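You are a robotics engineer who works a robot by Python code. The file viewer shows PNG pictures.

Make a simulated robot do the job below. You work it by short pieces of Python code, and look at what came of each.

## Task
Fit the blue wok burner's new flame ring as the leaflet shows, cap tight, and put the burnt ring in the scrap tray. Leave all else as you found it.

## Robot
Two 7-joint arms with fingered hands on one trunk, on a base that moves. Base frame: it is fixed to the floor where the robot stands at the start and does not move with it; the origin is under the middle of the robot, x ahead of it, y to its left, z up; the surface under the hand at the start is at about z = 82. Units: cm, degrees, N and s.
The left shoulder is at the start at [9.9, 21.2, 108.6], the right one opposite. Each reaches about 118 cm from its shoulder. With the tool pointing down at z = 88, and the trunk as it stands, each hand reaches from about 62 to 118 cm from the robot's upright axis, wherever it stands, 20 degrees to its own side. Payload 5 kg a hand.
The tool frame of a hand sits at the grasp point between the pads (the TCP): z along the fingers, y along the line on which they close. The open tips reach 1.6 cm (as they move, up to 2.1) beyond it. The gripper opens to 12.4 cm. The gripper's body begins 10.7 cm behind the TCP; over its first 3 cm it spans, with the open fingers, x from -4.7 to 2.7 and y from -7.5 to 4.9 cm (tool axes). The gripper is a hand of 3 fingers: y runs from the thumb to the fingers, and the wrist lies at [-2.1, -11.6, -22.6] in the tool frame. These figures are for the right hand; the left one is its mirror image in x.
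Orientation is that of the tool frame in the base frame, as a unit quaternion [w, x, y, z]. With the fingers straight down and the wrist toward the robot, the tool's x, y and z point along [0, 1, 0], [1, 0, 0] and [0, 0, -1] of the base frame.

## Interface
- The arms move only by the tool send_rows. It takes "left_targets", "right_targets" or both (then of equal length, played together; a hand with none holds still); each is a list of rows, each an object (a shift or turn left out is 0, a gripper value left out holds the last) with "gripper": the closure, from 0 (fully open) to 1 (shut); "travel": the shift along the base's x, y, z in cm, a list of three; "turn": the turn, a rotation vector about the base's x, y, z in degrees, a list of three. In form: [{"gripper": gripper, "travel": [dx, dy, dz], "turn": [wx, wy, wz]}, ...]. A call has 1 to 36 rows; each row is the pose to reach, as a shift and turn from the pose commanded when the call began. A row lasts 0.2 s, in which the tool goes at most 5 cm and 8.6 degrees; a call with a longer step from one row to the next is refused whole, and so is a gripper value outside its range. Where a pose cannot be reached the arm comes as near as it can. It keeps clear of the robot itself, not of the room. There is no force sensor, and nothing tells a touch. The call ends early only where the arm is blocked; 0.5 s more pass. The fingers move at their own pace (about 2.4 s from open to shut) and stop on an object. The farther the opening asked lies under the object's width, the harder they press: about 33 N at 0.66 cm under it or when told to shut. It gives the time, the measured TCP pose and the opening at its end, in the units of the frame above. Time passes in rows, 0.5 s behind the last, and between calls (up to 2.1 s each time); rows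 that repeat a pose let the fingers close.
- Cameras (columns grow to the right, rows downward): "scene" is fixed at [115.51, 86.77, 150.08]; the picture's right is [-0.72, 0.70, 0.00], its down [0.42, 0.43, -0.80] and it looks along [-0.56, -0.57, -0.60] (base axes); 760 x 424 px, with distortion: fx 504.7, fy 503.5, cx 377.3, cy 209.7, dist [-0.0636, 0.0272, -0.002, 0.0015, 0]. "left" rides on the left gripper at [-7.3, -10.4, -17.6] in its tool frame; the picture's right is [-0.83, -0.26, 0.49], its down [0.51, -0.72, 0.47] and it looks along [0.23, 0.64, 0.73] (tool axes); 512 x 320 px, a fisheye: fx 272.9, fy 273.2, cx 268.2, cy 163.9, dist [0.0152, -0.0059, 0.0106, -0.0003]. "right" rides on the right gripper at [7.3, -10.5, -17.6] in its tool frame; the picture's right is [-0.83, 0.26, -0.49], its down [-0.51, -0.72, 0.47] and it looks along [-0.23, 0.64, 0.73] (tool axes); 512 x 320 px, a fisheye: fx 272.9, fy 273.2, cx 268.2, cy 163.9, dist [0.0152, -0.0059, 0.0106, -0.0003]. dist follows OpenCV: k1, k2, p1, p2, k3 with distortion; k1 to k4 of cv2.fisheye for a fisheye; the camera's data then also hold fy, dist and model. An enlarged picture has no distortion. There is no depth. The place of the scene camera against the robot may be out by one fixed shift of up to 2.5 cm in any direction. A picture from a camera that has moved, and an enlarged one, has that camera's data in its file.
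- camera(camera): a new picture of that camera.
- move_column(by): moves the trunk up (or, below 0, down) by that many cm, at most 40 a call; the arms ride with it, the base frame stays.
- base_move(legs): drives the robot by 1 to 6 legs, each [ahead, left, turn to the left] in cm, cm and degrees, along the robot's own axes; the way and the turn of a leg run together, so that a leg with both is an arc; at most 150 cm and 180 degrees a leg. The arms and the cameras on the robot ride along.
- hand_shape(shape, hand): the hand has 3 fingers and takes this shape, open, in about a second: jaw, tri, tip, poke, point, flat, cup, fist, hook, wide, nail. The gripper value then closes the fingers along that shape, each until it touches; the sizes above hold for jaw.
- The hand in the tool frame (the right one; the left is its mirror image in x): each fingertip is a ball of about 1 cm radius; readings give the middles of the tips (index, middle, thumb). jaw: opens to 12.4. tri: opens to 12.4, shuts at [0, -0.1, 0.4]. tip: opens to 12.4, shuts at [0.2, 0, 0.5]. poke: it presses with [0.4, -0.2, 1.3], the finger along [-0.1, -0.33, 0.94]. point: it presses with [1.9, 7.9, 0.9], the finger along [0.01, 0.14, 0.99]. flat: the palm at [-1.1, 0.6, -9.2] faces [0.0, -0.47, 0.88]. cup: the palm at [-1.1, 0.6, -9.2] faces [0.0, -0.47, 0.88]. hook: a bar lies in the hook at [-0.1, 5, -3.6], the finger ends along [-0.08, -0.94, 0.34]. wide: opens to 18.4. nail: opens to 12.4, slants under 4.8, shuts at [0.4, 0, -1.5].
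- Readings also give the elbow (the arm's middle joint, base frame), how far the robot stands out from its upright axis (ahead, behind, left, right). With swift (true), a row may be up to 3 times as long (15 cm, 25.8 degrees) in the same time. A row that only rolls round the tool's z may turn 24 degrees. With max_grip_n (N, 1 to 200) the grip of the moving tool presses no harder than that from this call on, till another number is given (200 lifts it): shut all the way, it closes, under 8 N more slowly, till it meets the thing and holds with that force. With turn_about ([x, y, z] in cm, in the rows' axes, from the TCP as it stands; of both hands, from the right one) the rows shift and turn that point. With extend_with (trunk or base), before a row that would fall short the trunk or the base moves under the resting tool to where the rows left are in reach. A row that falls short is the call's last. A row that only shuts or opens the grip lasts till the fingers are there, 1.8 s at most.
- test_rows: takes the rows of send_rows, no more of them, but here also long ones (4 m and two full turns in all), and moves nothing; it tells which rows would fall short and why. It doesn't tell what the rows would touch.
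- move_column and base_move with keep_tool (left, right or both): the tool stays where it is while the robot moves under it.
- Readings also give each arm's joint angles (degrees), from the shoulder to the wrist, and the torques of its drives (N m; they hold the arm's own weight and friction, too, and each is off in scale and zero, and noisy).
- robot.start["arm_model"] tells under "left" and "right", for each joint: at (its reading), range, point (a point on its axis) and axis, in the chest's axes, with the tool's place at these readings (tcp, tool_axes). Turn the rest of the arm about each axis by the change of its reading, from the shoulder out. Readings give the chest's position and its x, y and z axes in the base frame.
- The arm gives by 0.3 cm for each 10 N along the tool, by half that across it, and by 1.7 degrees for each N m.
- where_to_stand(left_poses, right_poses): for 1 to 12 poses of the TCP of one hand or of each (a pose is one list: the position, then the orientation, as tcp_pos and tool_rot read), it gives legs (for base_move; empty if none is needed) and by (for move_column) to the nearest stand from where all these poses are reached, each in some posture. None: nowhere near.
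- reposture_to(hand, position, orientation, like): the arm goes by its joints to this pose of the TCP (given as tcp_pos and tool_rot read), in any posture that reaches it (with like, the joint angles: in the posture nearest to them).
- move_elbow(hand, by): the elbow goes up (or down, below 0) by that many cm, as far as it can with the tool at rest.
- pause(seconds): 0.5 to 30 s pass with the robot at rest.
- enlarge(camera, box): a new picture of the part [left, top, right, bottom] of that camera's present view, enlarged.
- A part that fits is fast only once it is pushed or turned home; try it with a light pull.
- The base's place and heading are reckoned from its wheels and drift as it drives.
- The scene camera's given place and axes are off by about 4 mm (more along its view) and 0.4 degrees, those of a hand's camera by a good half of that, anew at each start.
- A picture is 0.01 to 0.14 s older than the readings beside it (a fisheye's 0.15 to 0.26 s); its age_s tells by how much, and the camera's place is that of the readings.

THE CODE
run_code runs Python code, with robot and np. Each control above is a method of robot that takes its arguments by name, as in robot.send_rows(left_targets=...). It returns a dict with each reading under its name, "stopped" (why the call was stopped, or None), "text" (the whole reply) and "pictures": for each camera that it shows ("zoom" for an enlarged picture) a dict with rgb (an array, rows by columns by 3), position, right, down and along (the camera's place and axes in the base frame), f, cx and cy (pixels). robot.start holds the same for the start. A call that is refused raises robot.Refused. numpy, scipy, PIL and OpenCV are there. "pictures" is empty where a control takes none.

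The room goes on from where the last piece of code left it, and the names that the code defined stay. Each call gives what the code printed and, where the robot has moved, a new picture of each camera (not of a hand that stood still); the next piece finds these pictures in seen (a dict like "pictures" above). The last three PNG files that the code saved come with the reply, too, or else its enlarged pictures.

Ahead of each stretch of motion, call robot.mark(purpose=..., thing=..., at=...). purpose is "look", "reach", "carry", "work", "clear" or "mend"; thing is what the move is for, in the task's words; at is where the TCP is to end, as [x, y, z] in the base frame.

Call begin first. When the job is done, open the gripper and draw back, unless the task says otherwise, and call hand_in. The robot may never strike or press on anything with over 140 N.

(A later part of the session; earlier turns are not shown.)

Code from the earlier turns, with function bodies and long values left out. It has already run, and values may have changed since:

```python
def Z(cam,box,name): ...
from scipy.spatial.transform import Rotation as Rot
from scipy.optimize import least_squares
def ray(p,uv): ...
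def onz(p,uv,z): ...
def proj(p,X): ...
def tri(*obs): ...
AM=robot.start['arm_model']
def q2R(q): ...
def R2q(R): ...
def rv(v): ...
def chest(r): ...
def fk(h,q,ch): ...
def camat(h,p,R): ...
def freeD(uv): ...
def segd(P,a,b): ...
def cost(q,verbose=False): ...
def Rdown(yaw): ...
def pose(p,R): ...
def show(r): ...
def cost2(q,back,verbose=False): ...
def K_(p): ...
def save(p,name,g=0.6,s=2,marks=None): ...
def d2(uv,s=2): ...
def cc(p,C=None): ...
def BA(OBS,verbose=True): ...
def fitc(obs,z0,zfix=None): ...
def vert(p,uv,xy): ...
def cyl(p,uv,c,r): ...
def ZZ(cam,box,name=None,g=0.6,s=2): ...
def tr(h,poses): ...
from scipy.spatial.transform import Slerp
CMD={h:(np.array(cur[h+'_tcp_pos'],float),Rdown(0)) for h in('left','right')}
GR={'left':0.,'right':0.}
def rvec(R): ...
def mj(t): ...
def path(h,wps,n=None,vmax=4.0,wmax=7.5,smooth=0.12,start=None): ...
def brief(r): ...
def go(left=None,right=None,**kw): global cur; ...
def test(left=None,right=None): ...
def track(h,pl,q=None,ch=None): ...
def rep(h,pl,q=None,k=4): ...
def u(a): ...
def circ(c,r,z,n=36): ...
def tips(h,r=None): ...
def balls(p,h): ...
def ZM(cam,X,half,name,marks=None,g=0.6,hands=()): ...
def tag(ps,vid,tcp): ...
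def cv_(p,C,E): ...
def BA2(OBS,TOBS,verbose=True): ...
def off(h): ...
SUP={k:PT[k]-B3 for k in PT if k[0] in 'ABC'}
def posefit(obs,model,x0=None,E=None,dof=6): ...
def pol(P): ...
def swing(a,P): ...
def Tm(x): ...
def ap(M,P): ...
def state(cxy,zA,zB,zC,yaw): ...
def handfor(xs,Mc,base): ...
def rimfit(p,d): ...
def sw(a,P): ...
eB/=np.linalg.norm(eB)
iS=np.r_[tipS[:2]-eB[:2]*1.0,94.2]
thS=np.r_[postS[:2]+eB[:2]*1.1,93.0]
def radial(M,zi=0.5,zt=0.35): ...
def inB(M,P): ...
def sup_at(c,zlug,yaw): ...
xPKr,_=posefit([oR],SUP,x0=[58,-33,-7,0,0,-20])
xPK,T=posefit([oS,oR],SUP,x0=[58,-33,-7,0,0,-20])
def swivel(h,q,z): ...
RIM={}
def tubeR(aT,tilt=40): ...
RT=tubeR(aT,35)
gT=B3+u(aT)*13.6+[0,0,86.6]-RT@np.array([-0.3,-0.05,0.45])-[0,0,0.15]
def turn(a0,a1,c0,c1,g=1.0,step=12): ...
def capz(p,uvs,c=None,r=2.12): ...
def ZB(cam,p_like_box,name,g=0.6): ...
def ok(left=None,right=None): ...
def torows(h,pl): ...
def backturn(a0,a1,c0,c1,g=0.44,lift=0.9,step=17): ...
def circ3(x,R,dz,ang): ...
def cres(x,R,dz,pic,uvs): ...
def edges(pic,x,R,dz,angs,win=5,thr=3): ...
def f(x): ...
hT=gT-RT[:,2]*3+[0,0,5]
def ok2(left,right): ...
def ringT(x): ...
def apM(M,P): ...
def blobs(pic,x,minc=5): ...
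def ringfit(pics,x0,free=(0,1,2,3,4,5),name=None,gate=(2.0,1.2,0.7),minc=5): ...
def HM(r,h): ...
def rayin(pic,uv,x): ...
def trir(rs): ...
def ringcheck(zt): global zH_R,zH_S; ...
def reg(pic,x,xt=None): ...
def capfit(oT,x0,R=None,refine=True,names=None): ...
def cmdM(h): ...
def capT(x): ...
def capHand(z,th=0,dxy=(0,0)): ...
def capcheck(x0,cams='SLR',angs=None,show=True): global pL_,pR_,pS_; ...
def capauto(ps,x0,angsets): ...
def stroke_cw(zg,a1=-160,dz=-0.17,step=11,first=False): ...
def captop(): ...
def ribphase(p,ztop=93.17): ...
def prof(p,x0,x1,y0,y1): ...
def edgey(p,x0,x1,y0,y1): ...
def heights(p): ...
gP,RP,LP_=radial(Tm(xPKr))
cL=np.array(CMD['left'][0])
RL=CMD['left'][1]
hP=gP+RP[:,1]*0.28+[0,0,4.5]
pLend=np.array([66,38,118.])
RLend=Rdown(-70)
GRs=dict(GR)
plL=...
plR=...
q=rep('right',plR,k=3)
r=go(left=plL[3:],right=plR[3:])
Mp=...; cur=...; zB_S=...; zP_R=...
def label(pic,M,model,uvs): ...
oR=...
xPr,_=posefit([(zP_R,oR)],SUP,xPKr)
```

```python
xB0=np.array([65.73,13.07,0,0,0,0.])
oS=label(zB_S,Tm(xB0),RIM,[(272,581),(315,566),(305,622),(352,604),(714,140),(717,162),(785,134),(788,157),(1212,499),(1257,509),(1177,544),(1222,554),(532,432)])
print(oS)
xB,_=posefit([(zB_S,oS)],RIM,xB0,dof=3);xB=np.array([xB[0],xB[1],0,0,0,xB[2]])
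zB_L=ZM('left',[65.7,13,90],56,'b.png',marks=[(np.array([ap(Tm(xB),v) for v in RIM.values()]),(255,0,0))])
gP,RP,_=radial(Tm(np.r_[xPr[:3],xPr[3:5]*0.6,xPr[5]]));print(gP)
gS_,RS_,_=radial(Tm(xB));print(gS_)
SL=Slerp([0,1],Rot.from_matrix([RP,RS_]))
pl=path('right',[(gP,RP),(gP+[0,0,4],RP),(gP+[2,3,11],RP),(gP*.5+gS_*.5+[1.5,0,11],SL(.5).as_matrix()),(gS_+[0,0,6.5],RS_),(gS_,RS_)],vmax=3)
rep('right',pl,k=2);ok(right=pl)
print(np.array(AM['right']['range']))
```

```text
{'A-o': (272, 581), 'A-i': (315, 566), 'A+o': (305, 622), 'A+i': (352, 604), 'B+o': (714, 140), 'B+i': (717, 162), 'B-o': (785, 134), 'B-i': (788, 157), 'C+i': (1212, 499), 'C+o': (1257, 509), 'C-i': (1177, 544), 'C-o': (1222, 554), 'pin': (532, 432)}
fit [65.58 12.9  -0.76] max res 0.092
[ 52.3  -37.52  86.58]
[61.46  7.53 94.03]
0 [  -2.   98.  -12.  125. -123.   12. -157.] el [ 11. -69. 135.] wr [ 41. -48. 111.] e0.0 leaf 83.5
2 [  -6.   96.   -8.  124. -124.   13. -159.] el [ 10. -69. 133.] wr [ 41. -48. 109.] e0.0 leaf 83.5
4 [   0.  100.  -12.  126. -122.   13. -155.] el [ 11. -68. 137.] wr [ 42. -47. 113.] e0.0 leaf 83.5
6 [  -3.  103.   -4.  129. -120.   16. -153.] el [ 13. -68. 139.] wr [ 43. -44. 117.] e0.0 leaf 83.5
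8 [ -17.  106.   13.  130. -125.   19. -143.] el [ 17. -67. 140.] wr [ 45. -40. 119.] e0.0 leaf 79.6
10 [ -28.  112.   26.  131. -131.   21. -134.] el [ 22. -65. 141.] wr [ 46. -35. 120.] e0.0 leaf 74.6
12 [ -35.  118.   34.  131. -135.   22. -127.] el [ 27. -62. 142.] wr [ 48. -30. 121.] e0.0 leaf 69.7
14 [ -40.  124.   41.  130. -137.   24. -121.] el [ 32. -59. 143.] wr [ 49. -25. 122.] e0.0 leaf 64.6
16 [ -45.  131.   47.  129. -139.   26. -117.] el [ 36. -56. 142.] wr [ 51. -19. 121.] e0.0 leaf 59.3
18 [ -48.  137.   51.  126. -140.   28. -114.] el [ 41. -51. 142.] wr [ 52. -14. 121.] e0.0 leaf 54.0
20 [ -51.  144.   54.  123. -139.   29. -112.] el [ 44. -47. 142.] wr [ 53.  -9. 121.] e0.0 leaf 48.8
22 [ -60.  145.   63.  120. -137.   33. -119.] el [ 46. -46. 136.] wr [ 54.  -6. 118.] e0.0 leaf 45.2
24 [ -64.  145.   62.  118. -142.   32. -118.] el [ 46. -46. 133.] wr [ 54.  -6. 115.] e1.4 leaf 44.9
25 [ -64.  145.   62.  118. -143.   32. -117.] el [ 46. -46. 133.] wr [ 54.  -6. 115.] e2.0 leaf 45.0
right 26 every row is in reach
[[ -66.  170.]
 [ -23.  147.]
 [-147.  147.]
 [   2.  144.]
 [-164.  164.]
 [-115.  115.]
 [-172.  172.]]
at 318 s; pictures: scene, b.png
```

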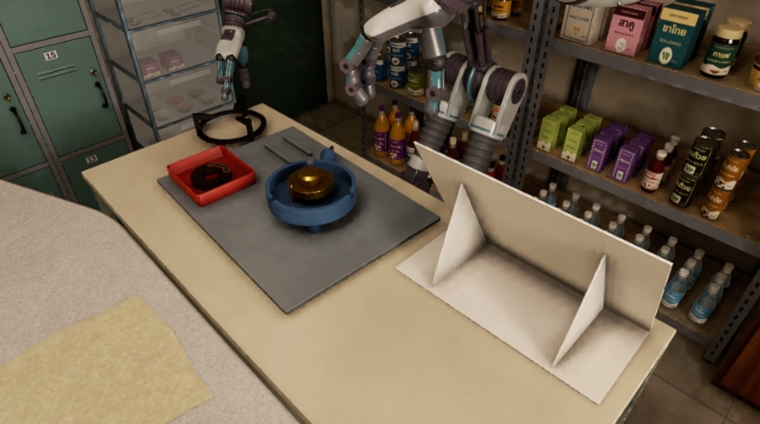

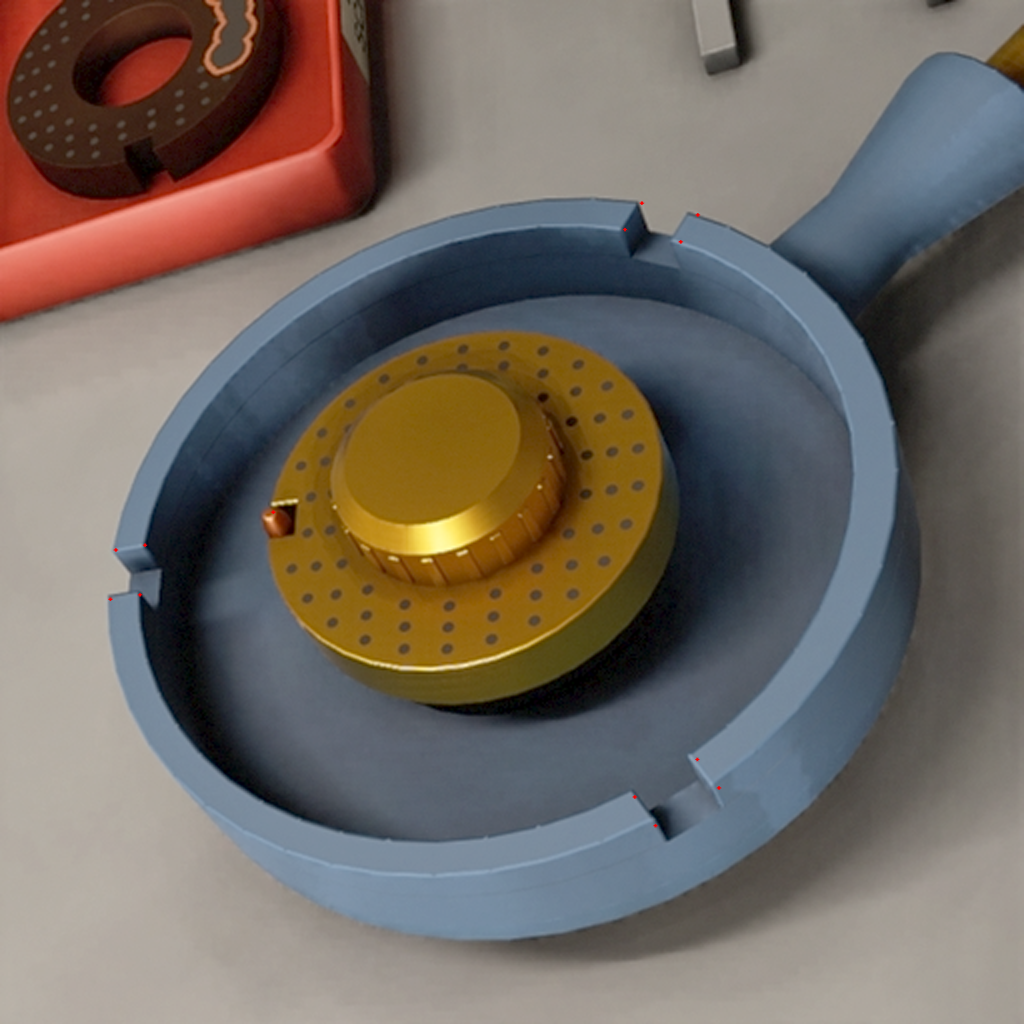

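```python
rg=np.array(AM['right']['range']);ch=chest(cur)
def ik_el(p,R,ez,q0):
    def f(x):
        a,B,pts=fk('right',x,ch);return np.r_[(a-p)*3,rvec(B@R.T)*1.5,(pts[3][2]-ez)*0.5,(x-q0)*0.003]
    s=least_squares(f,q0);return s.x,fk('right',s.x,ch)[2][3],np.linalg.norm(s.fun[:7])
for nm,p_ in(('hover',np.array(CMD['right'][0])),('grip',gP),('up4',gP+[0,0,4]),('up11',gP+[2,3,11])):
    q=np.array(cur['right_joint angles'],float);print(nm)
    for ez in (138,135,132,129,126,123,120,116,112):
        q,el,e=ik_el(p_,RP,ez,q);print('  ',ez,q.round(0),el.round(1),round(e,2))
```

```text
hover
   138 [  -4.  102.  -12.  125. -132.    9. -145.] [ 12.3 -68.  138. ] 0.0
   135 [   3.   98.  -15.  125. -120.   13. -160.] [ 10.2 -68.6 135. ] 0.0
   132 [  19.   94.  -29.  125. -114.   18. -168.] [  8.4 -69.  132. ] 0.01
   129 [ 104.   92. -112.  125. -111.   22. -173.] [  6.9 -69.  129.2] 0.12
   126 [ 156.   95. -160.  125. -110.   26. -177.] [  5.3 -68.9 126. ] 0.01
   123 [ 165.   99. -167.  125. -109.   30. -180.] [  4.  -68.4 123. ] 0.0
   120 [ 169.  103. -169.  125. -109.   34. -183.] [  2.8 -67.8 120. ] 0.0
   116 [ 173.  109. -169.  125. -109.   40. -186.] [  1.6 -66.6 116. ] 0.0
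   112 [ 176.  114. -168.  125. -109.   46. -189.] [  0.6 -65.  112. ] 0.0
grip
   138 [ -20.  105.   -3.  122. -189.    7.  -90.] [ 16.1 -67.3 137.9] 0.04
   135 [ -20.  100.    0.  122. -151.    8. -130.] [ 13.5 -68.2 135. ] 0.02
   132 [ -21.   95.    5.  122. -130.   12. -154.] [ 11.1 -68.7 132. ] 0.01
   129 [ -47.   91.   33.  122. -121.   16. -166.] [  9.  -68.9 129.1] 0.05
   126 [-183.   94.  172.  122. -116.   20. -173.] [  7.1 -68.8 126. ] 0.03
   123 [-187.   98.  178.  122. -113.   24. -179.] [  5.3 -68.5 123. ] 0.0
   120 [-187.  102.  181.  122. -112.   28. -183.] [  3.8 -67.8 120. ] 0.0
   116 [-186.  108.  184.  122. -111.   34. -187.] [  2.  -66.7 116. ] 0.0
   112 [-184.  114.  186.  122. -111.   40. -191.] [  0.6 -65.  112. ] 0.0
up4
   138 [  -4.  102.  -12.  125. -136.    9. -142.] [ 12.4 -68.  138. ] 0.0
   135 [   2.   98.  -16.  125. -122.   13. -159.] [ 10.2 -68.6 135. ] 0.0
   132 [  19.   94.  -30.  125. -115.   17. -168.] [  8.3 -69.  132. ] 0.01
   129 [ 104.   92. -112.  125. -112.   21. -173.] [  6.7 -69.  129.2] 0.12
   126 [ 154.   96. -159.  125. -110.   25. -178.] [  5.1 -68.9 126. ] 0.01
   123 [ 163.  100. -166.  125. -109.   30. -181.] [  3.8 -68.4 123. ] 0.0
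   120 [ 168.  104. -168.  125. -109.   34. -184.] [  2.6 -67.8 120. ] 0.0
   116 [ 172.  109. -169.  125. -109.   39. -187.] [  1.3 -66.6 116. ] 0.0
   112 [ 175.  114. -168.  125. -109.   45. -190.] [  0.2 -65.  112. ] 0.0
up11
   138 [   3.  101.   -8.  129. -114.   18. -159.] [ 11.2 -68.2 138. ] 0.0
   135 [   7.   97.   -9.  129. -111.   22. -164.] [  9.9 -68.7 135. ] 0.0
   132 [  18.   93.  -18.  129. -110.   26. -167.] [  8.7 -68.9 132. ] 0.0
   129 [ 120.   91. -118.  129. -109.   30. -170.] [  7.8 -69.  129.5] 0.24
   126 [ 173.   95. -168.  129. -108.   34. -173.] [  6.7 -68.8 126. ] 0.01
   123 [ 179.   99. -172.  129. -108.   38. -175.] [  5.9 -68.5 123. ] 0.0
   120 [ 181.  103. -172.  129. -108.   42. -177.] [  5.3 -67.9 120. ] 0.0
   116 [ 184.  108. -172.  129. -109.   48. -180.] [  4.6 -66.8 116. ] 0.0
   112 [ 186.  113. -171.  129. -110.   53. -182.] [  4.2 -65.3 112. ] 0.0
at 318 s; pictures: none, as the robot has not moved
```

```python
t=robot.test_rows(right_targets=torows('right',pl));print({k:v for k,v in t.items() if k!='pictures'})
for d_,w in (([1,0,0],0),([0,1,0],0),([0,2,0],0),([0,4,0],0),([0,0,-1],0),([0,0,-3],0),([0,0,0],4),([0,0,0],-4)):
    ex=[(gS_+np.array(d_),rv([0,0,w])@RS_,0.)]
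    print(d_,w,robot.test_rows(right_targets=torows('right',pl+ex))['text'].split('\n')[0][:200])
q=np.array([-60,145,63,120,-137,33,-119.])
for ez in (142,139,136,133,130,126):
    q,el,e=ik_el(gS_,RS_,ez,q);print('  ',ez,q.round(0),el.round(1),round(e,2))
```

```text
{'stopped': None, 'text': 'every row is in reach\nright fingertips at the last pose, as now bent (base frame): [[65.4, 13.0, 94.9], [61.7, 5.7, 99.4], [57.1, 1.9, 92.8]]', 'every row is in reach': '', 'right fingertips at the last pose, as now bent (base frame)': [[65.4, 13.0, 94.9], [61.7, 5.7, 99.4], [57.1, 1.9, 92.8]]}
[1, 0, 0] 0 every row is in reach
[0, 1, 0] 0 every row is in reach
[0, 2, 0] 0 every row is in reach
[0, 4, 0] 0 every row is in reach
[0, 0, -1] 0 every row is in reach
[0, 0, -3] 0 every row is in reach
[0, 0, 0] 4 every row is in reach
[0, 0, 0] -4 every row is in reach
   142 [ -52.  154.   46.  118. -159.   25.  -90.] [ 47.9 -39.9 142. ] 0.0
   139 [ -56.  151.   51.  118. -152.   27. -101.] [ 47.6 -42.  139. ] 0.0
   136 [ -60.  148.   57.  118. -147.   30. -109.] [ 47.1 -43.8 136. ] 0.0
   133 [ -64.  146.   62.  118. -143.   32. -117.] [ 46.6 -45.3 133. ] 0.0
   130 [ -69.  144.   67.  118. -140.   35. -123.] [ 45.9 -46.4 130. ] 0.0
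   126 [ -75.  142.   75.  118. -138.   39. -130.] [ 44.9 -47.6 126. ] 0.0
at 318 s; pictures: scene
```

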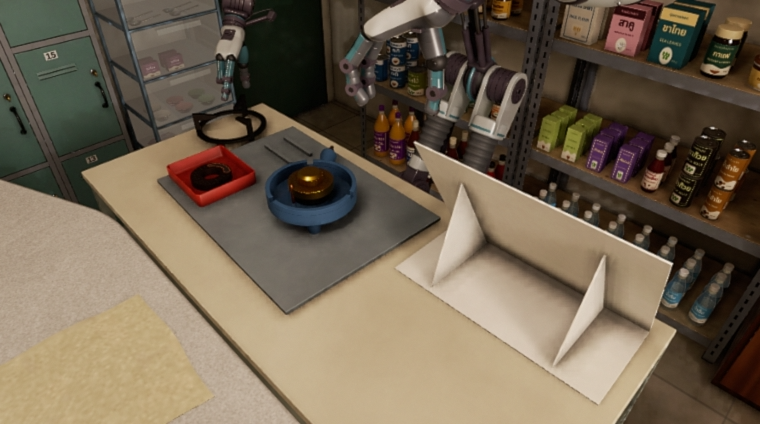

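```python
yh=RP[:,1]*[1,1,0];yh/=np.linalg.norm(yh)
g1=gP+0.28*yh;g2=gP+0.15*yh-[0,0,0.05]
robot.mark(purpose='reach',thing='pan support',at=list(g2))
pl=path('right',[(g1+[0,0,3.6],RP,0.3),(g1+[0,0,2.5],RP,0.37),(g1,RP,0.37)],vmax=0.9)
r=go(right=pl)
print([inB(Tm(xPr),t) for t in tips('right')],'want',inB(Tm(xPr),ap(Tm(xPr),iS)),inB(Tm(xPr),ap(Tm(xPr),thS)))
zP_R=ZM('right',ap(Mp,np.array([-3.5,-4.5,94.])),75,'a.png',g=0.45,hands=('right',))
zP_S=ZM('scene',ap(Mp,np.array([-3,-4,94.])),20,'b.png',g=0.45,hands=('right',))
```

```text
t 320.0 stopped None
left [ 66.02  37.82 118.14] err [ 0.02 -0.18  0.14] rot err [-0.07 -0.25 -0.08] open 8.59 
  q [132.1, 71.3, -105.0, 97.6, 124.4, -68.5, -48.8] elbow [22.88, 65.41, 136.29] 
  tips [[-0.93, 5.19, 0.53], [1.64, 5.23, 0.46], [-0.03, -5.43, 0.41]] tq [29.18, -8.64, 21.29, 0.31, 0.75, 1.01, 0.27]
right [ 52.46 -37.4   86.73] err [-0.07 -0.04  0.15] rot err [ 0.1   0.01 -0.19] open 7.8 
  q [-21.2, 96.5, 4.5, 122.5, -132.4, 11.2, -150.5] elbow [11.57, -68.55, 132.13] 
  tips [[0.02, 4.88, 0.47], [-1.35, -0.5, -5.7], [0.03, -5.03, 0.37]] tq [26.35, 31.46, 11.6, 5.1, 0.08, -1.07, 0.12]
chest [3.27, -0.07, 131.26] [0.21, 0.38, -0.1]
[array([ 1.68, -0.03, 94.51]), array([ 8.  ,  1.29, 99.72]), array([11.48, -0.07, 92.99])] want [ 2.63  0.   94.2 ] [10.88  0.   93.  ]
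at 320 s; pictures: scene, right, a.png, b.png
```

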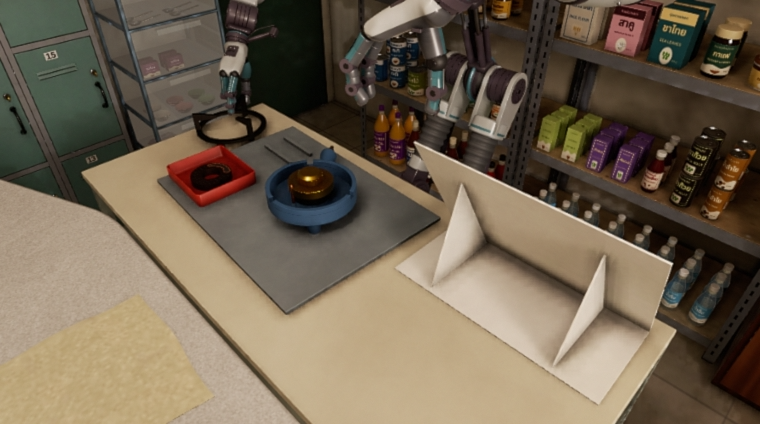

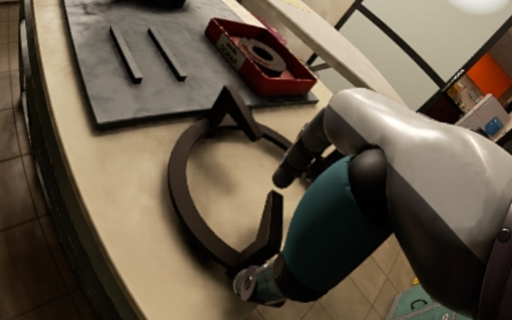

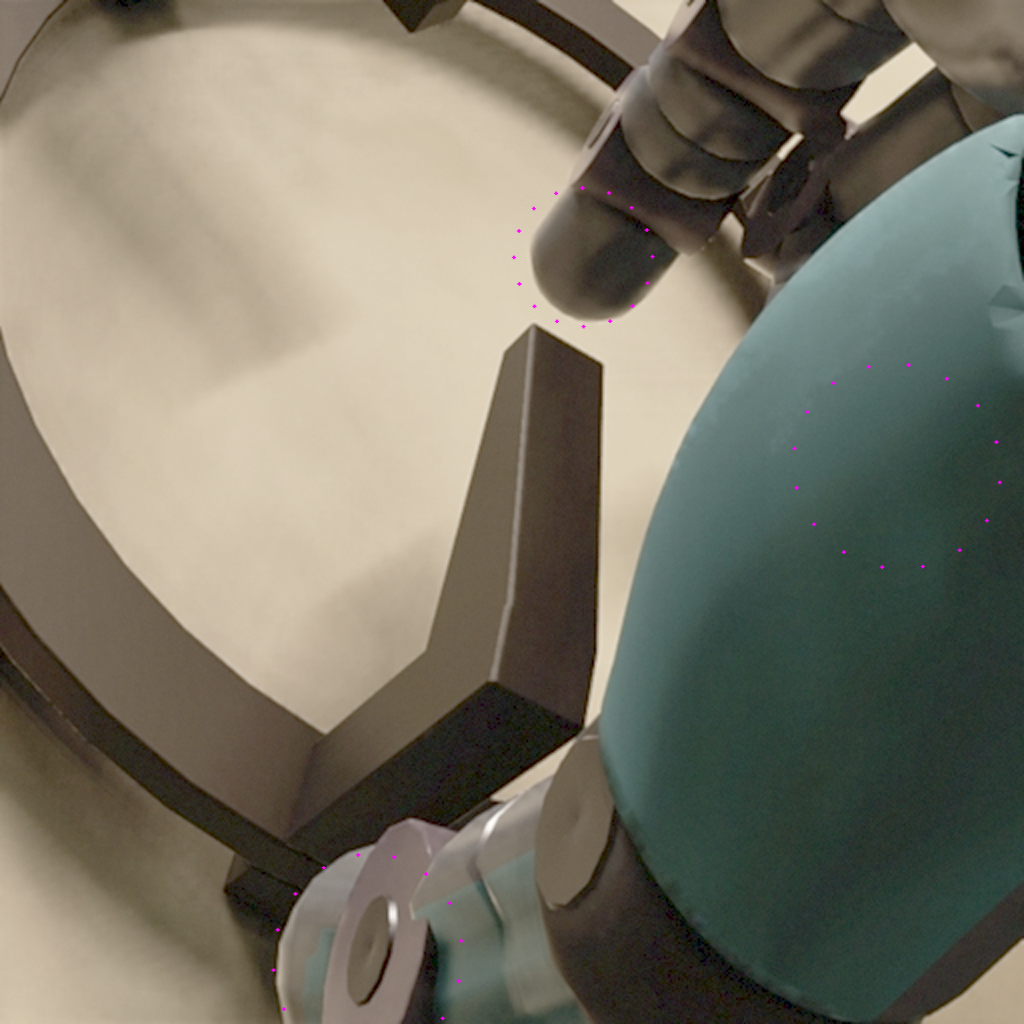

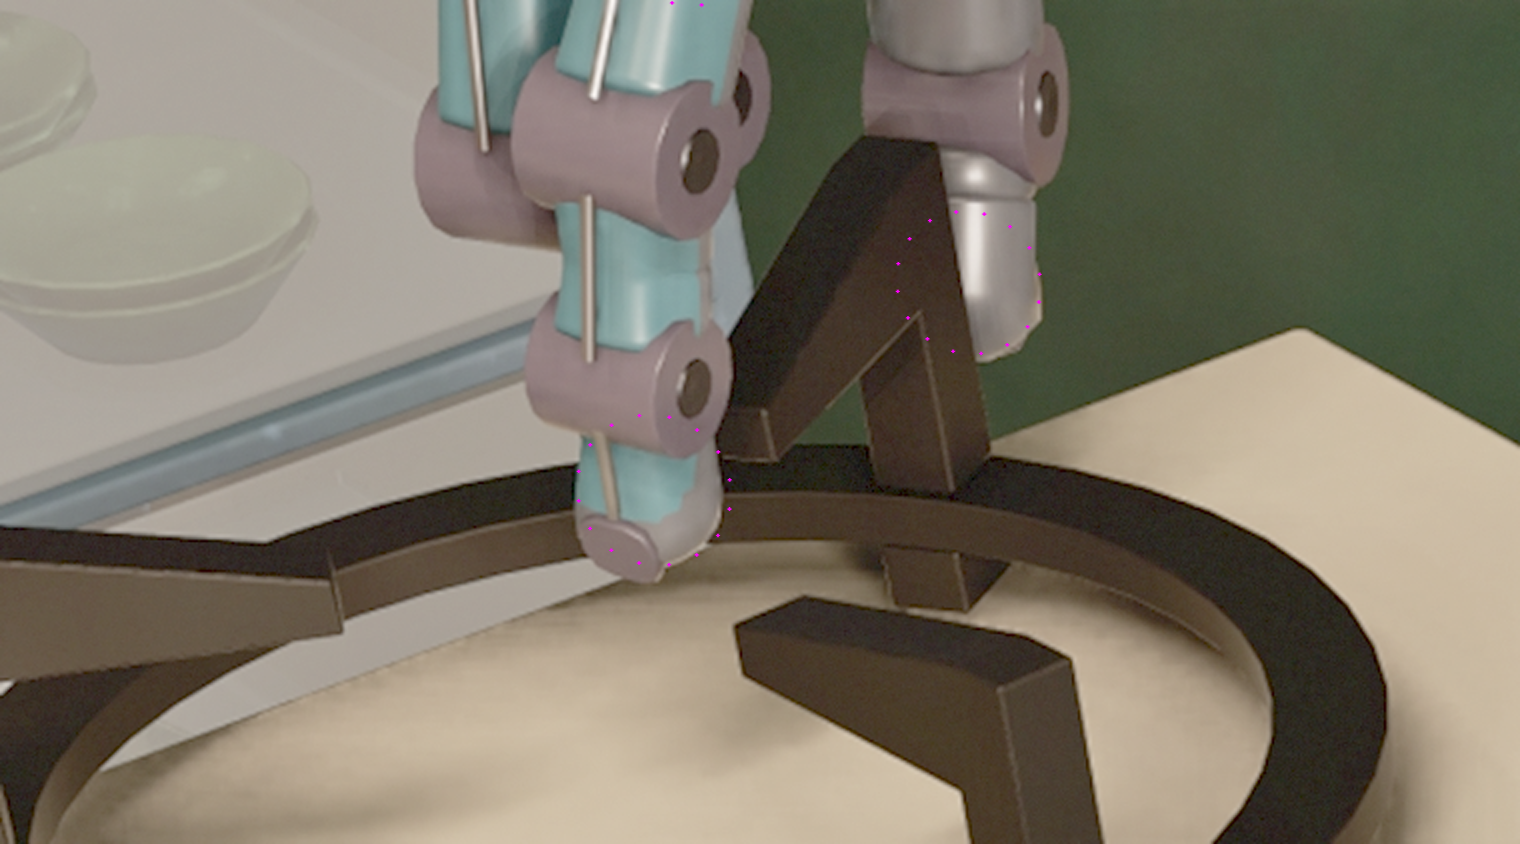

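```python
oR=label(zP_R,Tm(xPr),SUP,[(534,324),(603,366),(494,682),(584,727)]);print(oR)
qR=cc(zP_R);qS=cc(zP_S)
M1=Tm(xPr)
# shift the model so that it fits prong B in this picture (xy only at fixed z, yaw)
def shiftfit(pic,obs,x):
    q=cc(pic)
    f=lambda y:np.concatenate([np.cross(ray(q,d2(uv)),ap(Tm(x+np.r_[y,0,0,0]),SUP[k])-q['position']) for k,uv in obs.items()]+[y*[.02,.02,.3]])
    s=least_squares(f,[0,0,0.]);print(s.x,np.abs(s.fun).max());return x+np.r_[s.x,0,0,0]
xr_=shiftfit(zP_R,oR,xPr)
oS_=label(zP_S,Tm(xPK),SUP,[(864,136),(938,143),(766,409),(735,627),(806,596),(1000,688),(1071,661),(335,578),(328,548)]);print(oS_)
xs__=shiftfit(zP_S,oS_,xPK)
def rayM(pic,uv,M):
    q=cc(pic);Mi=np.linalg.inv(M);return ap(Mi,q['position']),Mi[:3,:3]@ray(q,d2(uv))
X,e=trir([rayM(zP_R,(595,256),Tm(xr_)),rayM(zP_S,(649,492),Tm(xs__))]);print(inB(np.eye(4),X),e)
print([inB(Tm(xr_),t) for t in tips('right')]);print([inB(Tm(xs__),t) for t in tips('right')])
print(np.cross([0,0,1],eB),(Tm(xPr)[:3,:3]@np.cross([0,0,1],eB))@RP[:,0])
```

```text
{'B4': (534, 324), 'B3': (603, 366), 'B2': (494, 682), 'B1': (584, 727)}
[0.15 0.09 0.  ] 0.04880552169716523
{'B1': (864, 136), 'B2': (938, 143), 'B4': (766, 409), 'C3': (735, 627), 'C4': (806, 596), 'C1': (1000, 688), 'C2': (1071, 661), 'A3': (335, 578), 'A4': (328, 548)}
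[-0.06 -0.04 -0.04] 0.05224614126548488
[ 1.48  0.23 94.3 ] [0.02 0.02]
[array([ 1.86, -0.04, 94.5 ]), array([ 8.18,  1.29, 99.72]), array([11.65, -0.07, 92.99])]
[array([ 1.46,  0.12, 94.34]), array([ 7.79,  1.55, 99.52]), array([11.25,  0.14, 92.79])]
[ 0.8  -0.59  0.  ] -0.9999839695136845
at 320 s; pictures: none, as the robot has not moved
```

```python
g2=gP+0.15*yh+0.09*RP[:,0]-[0,0,0.12]
robot.mark(purpose='reach',thing='pan support',at=list(g2))
r=go(right=[((g1+g2)/2,RP,0.39),(g2,RP,0.43),(g2,RP,1.0),(g2,RP,1.0),(g2,RP,1.0)])
print([inB(Tm(xr_),t) for t in tips('right')])
zG=ZM('right',ap(Mp,np.array([0,0,95.])),105,'c.png',g=0.45)
if 5.5<cur['right_opening']<7.2:
    g3=g2+[0,0,2.2]
    robot.mark(purpose='carry',thing='pan support',at=list(g3))
    r=go(right=path('right',[(g3,RP)],vmax=0.6))
    zP_R=ZM('right',ap(Mp,np.array([0,0,95.]))+[0,0,2.2],105,'a.png',g=0.45)
    zP_S=ZM('scene',ap(Mp,np.array([0,0,93.]))+[0,0,2],30,'b.png',g=0.45)
```

```text
t 322.4 stopped None
left [ 66.04  37.82 118.13] err [ 0.04 -0.18  0.13] rot err [-0.07 -0.25 -0.08] open 8.59 
  q [132.1, 71.3, -105.0, 97.6, 124.4, -68.5, -48.8] elbow [22.81, 65.21, 136.51] 
  tips [[-0.93, 5.19, 0.53], [1.64, 5.23, 0.46], [-0.03, -5.43, 0.41]] tq [29.12, -9.49, 22.14, 0.23, 0.77, 0.81, 0.41]
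right [ 52.24 -37.42  86.73] err [-0.13 -0.06  0.27] rot err [-0.11  0.37 -0.03] open 5.2 
  q [-20.1, 96.5, 3.3, 122.8, -132.1, 11.5, -150.8] elbow [11.74, -68.64, 132.39] 
  tips [[-0.05, 3.78, 0.44], [-1.25, -0.48, -6.89], [0.02, -3.91, 0.41]] tq [27.17, 33.53, 12.09, 5.15, -0.03, -1.14, 0.05]
chest [3.3, -0.06, 131.26] [0.21, 0.38, -0.1]
[array([ 3.14, -0.09, 94.32]), array([  8.49,   1.08, 100.91]), array([10.74, -0.16, 93.16])]
at 322 s; pictures: scene, right, c.png
```

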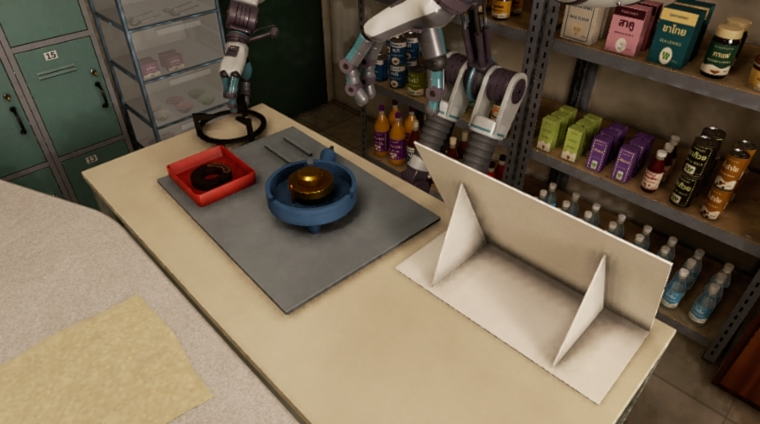

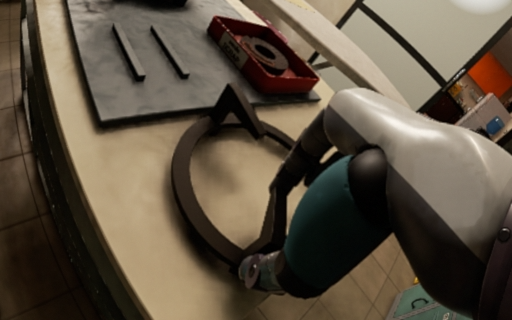

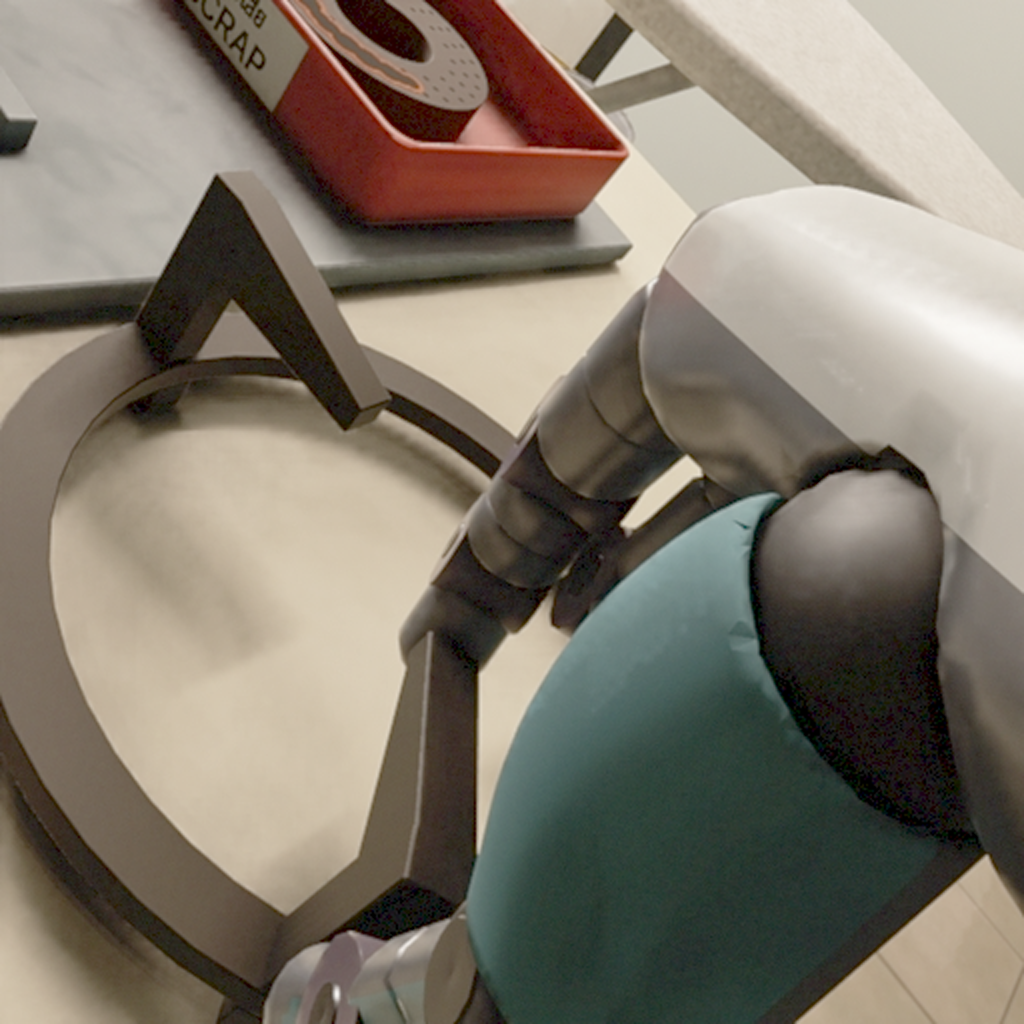

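```python
g3=g2+[0,0,2.2]
robot.mark(purpose='carry',thing='pan support',at=list(g3))
r=go(right=path('right',[(g3,RP)],vmax=0.6))
zP_R=ZM('right',ap(Mp,np.array([0,0,95.]))+[0,0,2.2],105,'a.png',g=0.45)
zP_S=ZM('scene',ap(Mp,np.array([0,0,93.]))+[0,0,2],30,'b.png',g=0.45)
```

```text
t 324.8 stopped None
left [ 66.1   37.78 118.11] err [ 0.1  -0.22  0.11] rot err [-0.07 -0.25 -0.08] open 8.59 
  q [132.1, 71.3, -105.0, 97.6, 124.4, -68.5, -48.8] elbow [23.26, 65.52, 136.62] 
  tips [[-0.93, 5.19, 0.53], [1.64, 5.23, 0.46], [-0.03, -5.43, 0.41]] tq [28.4, -9.78, 21.33, 0.36, 0.82, 0.87, 0.25]
right [ 52.27 -37.45  88.72] err [-0.1  -0.09  0.06] rot err [-0.16  0.27 -0.04] open 5.2 
  q [-7.9, 98.2, -7.6, 124.4, -130.3, 11.6, -150.7] elbow [11.3, -68.81, 134.56] 
  tips [[-0.05, 3.78, 0.44], [-1.28, -0.32, -7.08], [-0.01, -4.1, 0.48]] tq [32.08, 40.04, 14.46, 6.35, 0.06, -2.25, 0.24]
chest [3.41, -0.12, 131.34] [0.21, 0.38, -0.1]
at 325 s; pictures: scene, right, a.png, b.png
```

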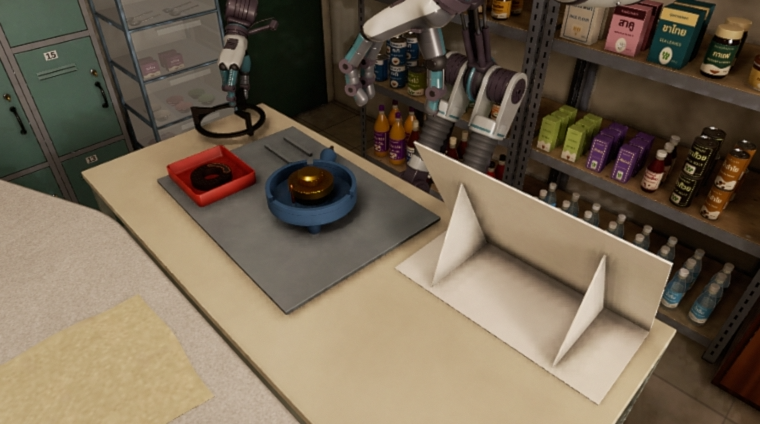

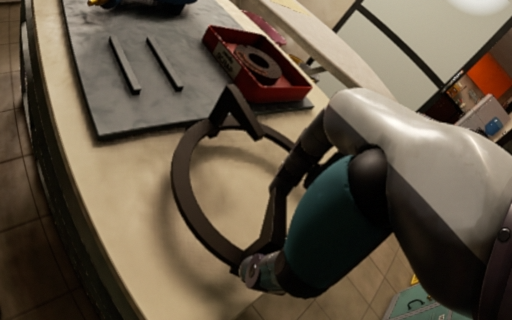

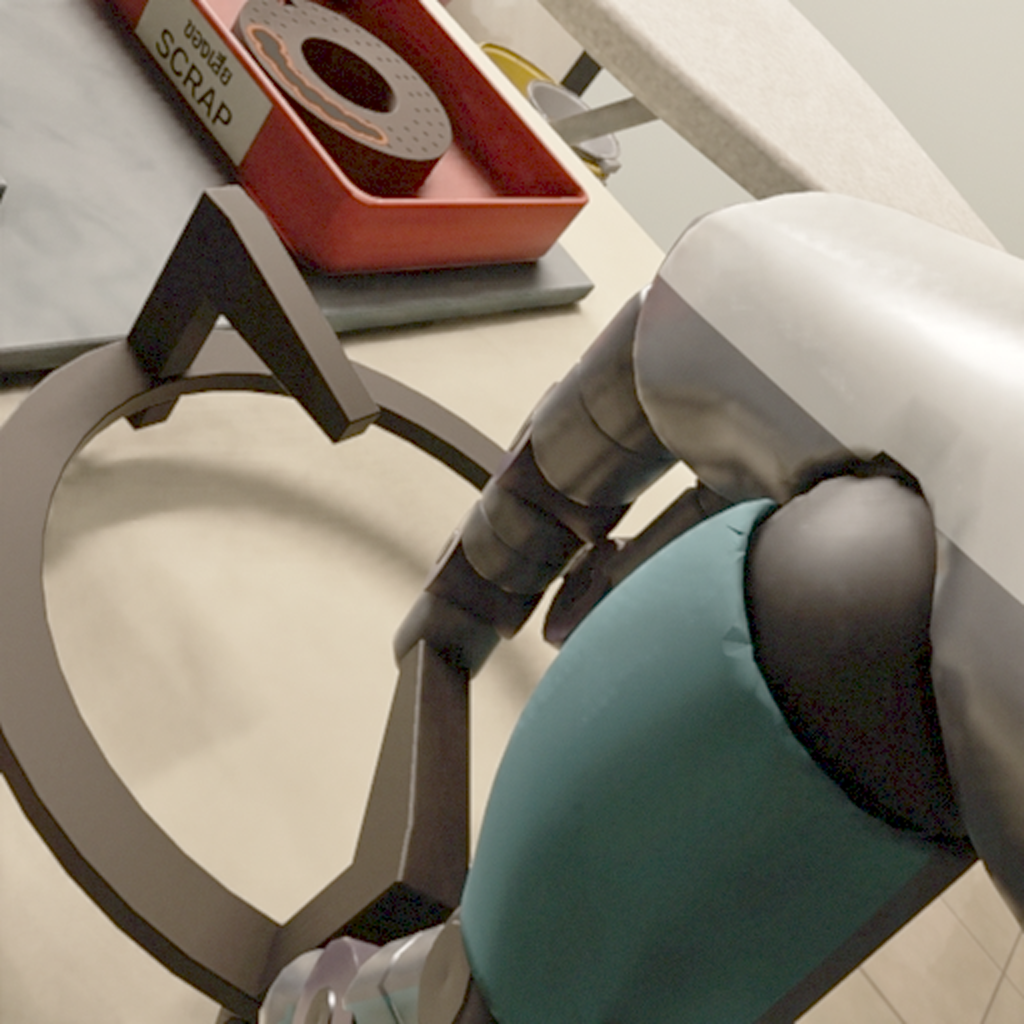

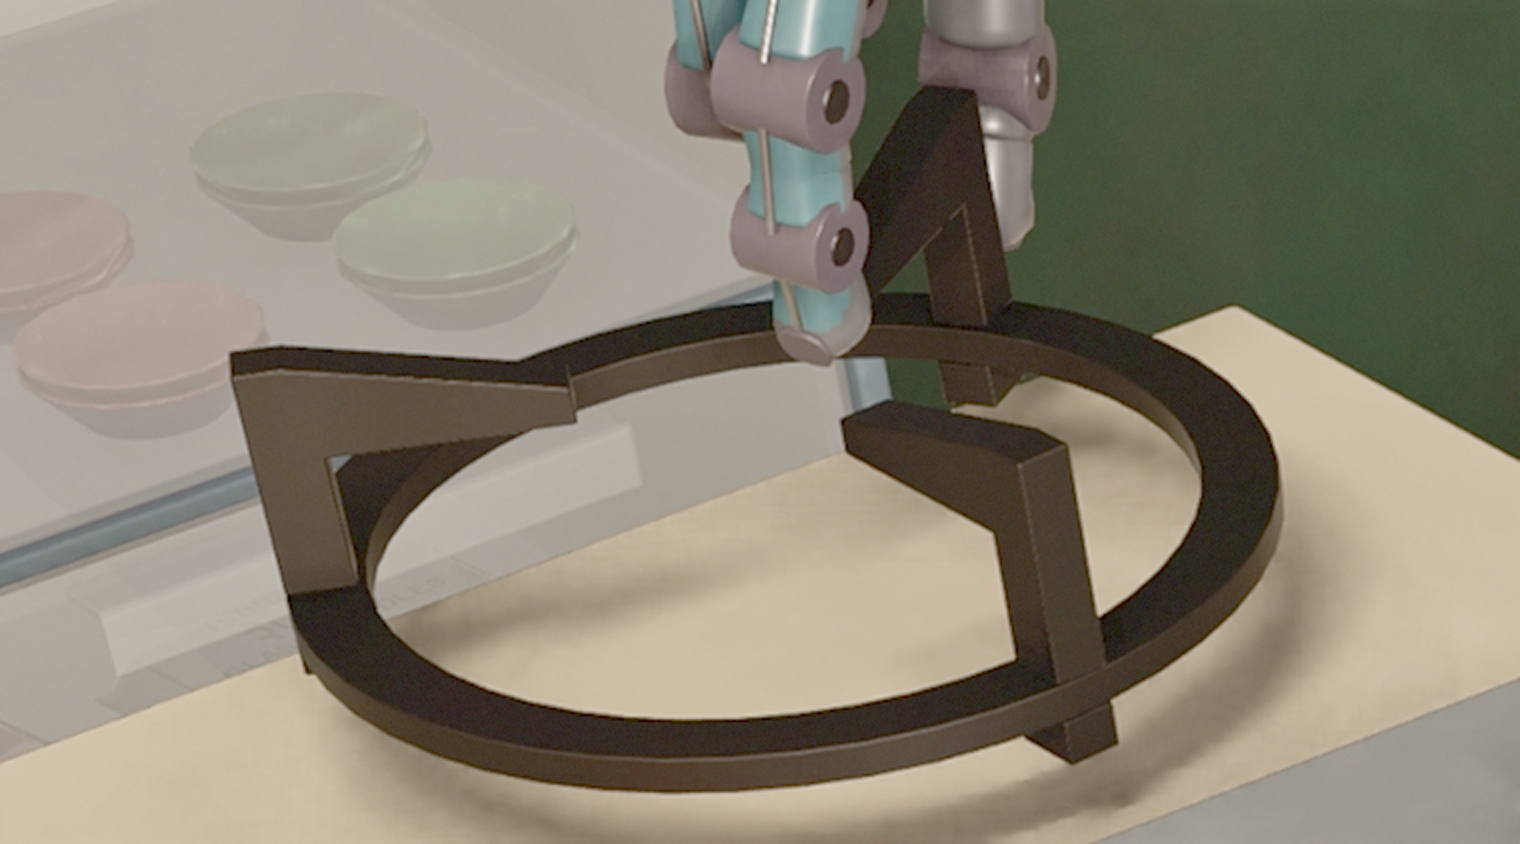

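```python
x0=xPr+[0,0,2.0,0,0,0]
oR=label(zP_R,Tm(x0),SUP,[(205,191),(240,184),(380,410),(350,423),(419,641),(398,881)]);print(oR)
oS_=label(zP_S,Tm(xPK+[0,0,2,0,0,0]),SUP,[(230,354),(234,378),(568,368),(572,391),(843,419),(890,400),(1018,464),(1064,446),(922,86),(975,91)]);print(oS_)
xa_,_=posefit([(zP_R,oR)],SUP,x0);xb2,_=posefit([(zP_S,oS_)],SUP,x0);xI,_=posefit([(zP_R,oR),(zP_S,oS_)],SUP,x0)
base=(np.array(CMD['right'][0]),CMD['right'][1]);Mc=Tm(xI)
def H_(c,zl,yaw): return handfor(sup_at(c,zl,yaw),Mc,base)
cB=np.array([65.62,12.92]);c0=xI[:2]
wps=[H_(c0+[0,0.5],88.5,xI[5]),H_(c0+[1.2,6],93,xI[5]+2),H_((c0+cB)/2+[0,3],95.5,-9),H_(cB-[0.3,2],95.5,xB[5]-0.5),H_(cB,94.3,xB[5]),H_(cB,91.2,xB[5])]
plC=path('right',wps,vmax=2.3,wmax=3)
print(len(plC));rep('right',plC,k=4)
ok(right=plC);ok(right=plC+[H_(cB+[0.5,0.5],88.6,xB[5])+(1.0,)])
```

```text
{'C2': (205, 191), 'C1': (240, 184), 'C3': (380, 410), 'C4': (350, 423), 'B4': (419, 641), 'B2': (398, 881)}
{'A2': (230, 354), 'A1': (234, 378), 'A4': (568, 368), 'A3': (572, 391), 'C3': (843, 419), 'C4': (890, 400), 'C1': (1018, 464), 'C2': (1064, 446), 'B1': (922, 86), 'B2': (975, 91)}
fit [ 58.11 -33.76  -5.51  -0.66  -0.35 -19.64] max res 0.025
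fit [ 57.54 -34.15  -5.55  -1.03   0.55 -20.02] max res 0.054
fit [ 57.71 -33.84  -5.37  -0.99   0.72 -20.17] max res 0.089
28
0 [  -6.   98.   -9.  125. -130.   11. -150.] el [ 11. -69. 135.] wr [ 41. -48. 110.] e0.0 leaf 83.6
4 [   0.  104.  -10.  130. -128.   13. -146.] el [ 12. -68. 140.] wr [ 42. -45. 116.] e0.0 leaf 83.6
8 [ -21.  107.   17.  133. -134.   19. -135.] el [ 18. -67. 140.] wr [ 44. -38. 119.] e0.0 leaf 77.7
12 [ -37.  116.   34.  133. -141.   23. -122.] el [ 26. -63. 141.] wr [ 46. -30. 120.] e0.0 leaf 69.8
16 [ -44.  127.   45.  131. -144.   26. -114.] el [ 34. -58. 141.] wr [ 49. -22. 120.] e0.0 leaf 61.9
20 [ -49.  138.   51.  126. -143.   27. -110.] el [ 41. -51. 142.] wr [ 52. -14. 120.] e0.0 leaf 53.7
24 [ -58.  145.   60.  120. -139.   30. -116.] el [ 46. -46. 137.] wr [ 54.  -7. 119.] e0.0 leaf 46.1
27 [ -64.  145.   64.  118. -141.   32. -119.] el [ 46. -46. 133.] wr [ 54.  -6. 116.] e0.0 leaf 44.8
right 28 every row is in reach
right 29 every row is in reach
at 325 s; pictures: scene
```

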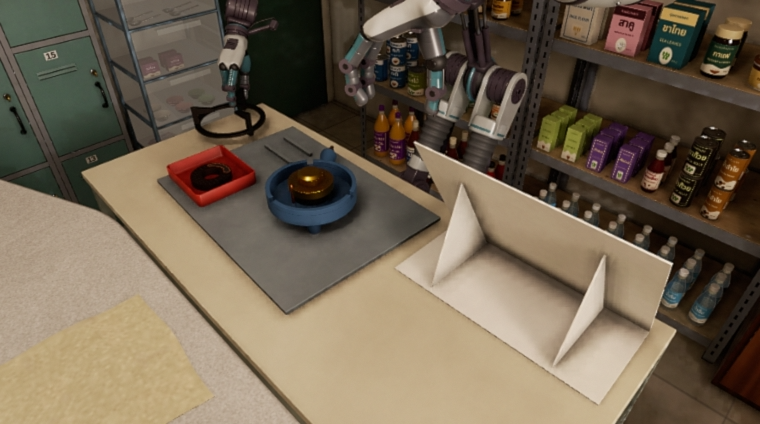

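```python
robot.mark(purpose='carry',thing='pan support',at=list(plC[-1][0]))
r=go(right=plC)
xE=sup_at(cB,91.2,xB[5])
mk=[(np.array([ap(Tm(xE),v) for v in SUP.values()]),(0,255,0)),(np.array([ap(Tm(xB),v) for v in RIM.values()]),(255,0,0))]
zQ_S=ZM('scene',[65.7,13,92.5],40,'a.png',g=0.45)
zQ_L=ZM('left',[65.7,13,93],62,'b.png',g=0.45)
zQ_R=ZM('right',[63.5,13,94],110,'c.png',g=0.45)
```

```text
t 331.7 stopped None
left [ 66.1   37.84 118.06] err [ 0.1  -0.16  0.06] rot err [-0.09 -0.13 -0.08] open 8.59 
  q [133.3, 71.3, -105.7, 97.7, 124.7, -68.6, -48.7] elbow [22.76, 65.36, 136.69] 
  tips [[-0.93, 5.19, 0.53], [1.64, 5.23, 0.46], [-0.03, -5.43, 0.41]] tq [28.64, -9.98, 21.59, -0.13, 0.73, 0.86, 0.23]
right [61.56  7.77 96.13] err [-0.17 -0.    0.14] rot err [ 0.02 -0.1  -0.2 ] open 5.2 
  q [-57.9, 146.9, 58.0, 119.0, -144.6, 29.3, -110.9] elbow [46.75, -44.55, 136.54] 
  tips [[-0.05, 3.78, 0.44], [-1.28, -0.32, -7.08], [-0.01, -4.1, 0.48]] tq [64.54, 1.67, 16.76, 0.87, -0.87, -1.05, 0.23]
chest [3.58, 0.01, 131.04] [0.21, 0.38, -0.1]
at 332 s; pictures: scene, right, a.png, b.png, c.png
```

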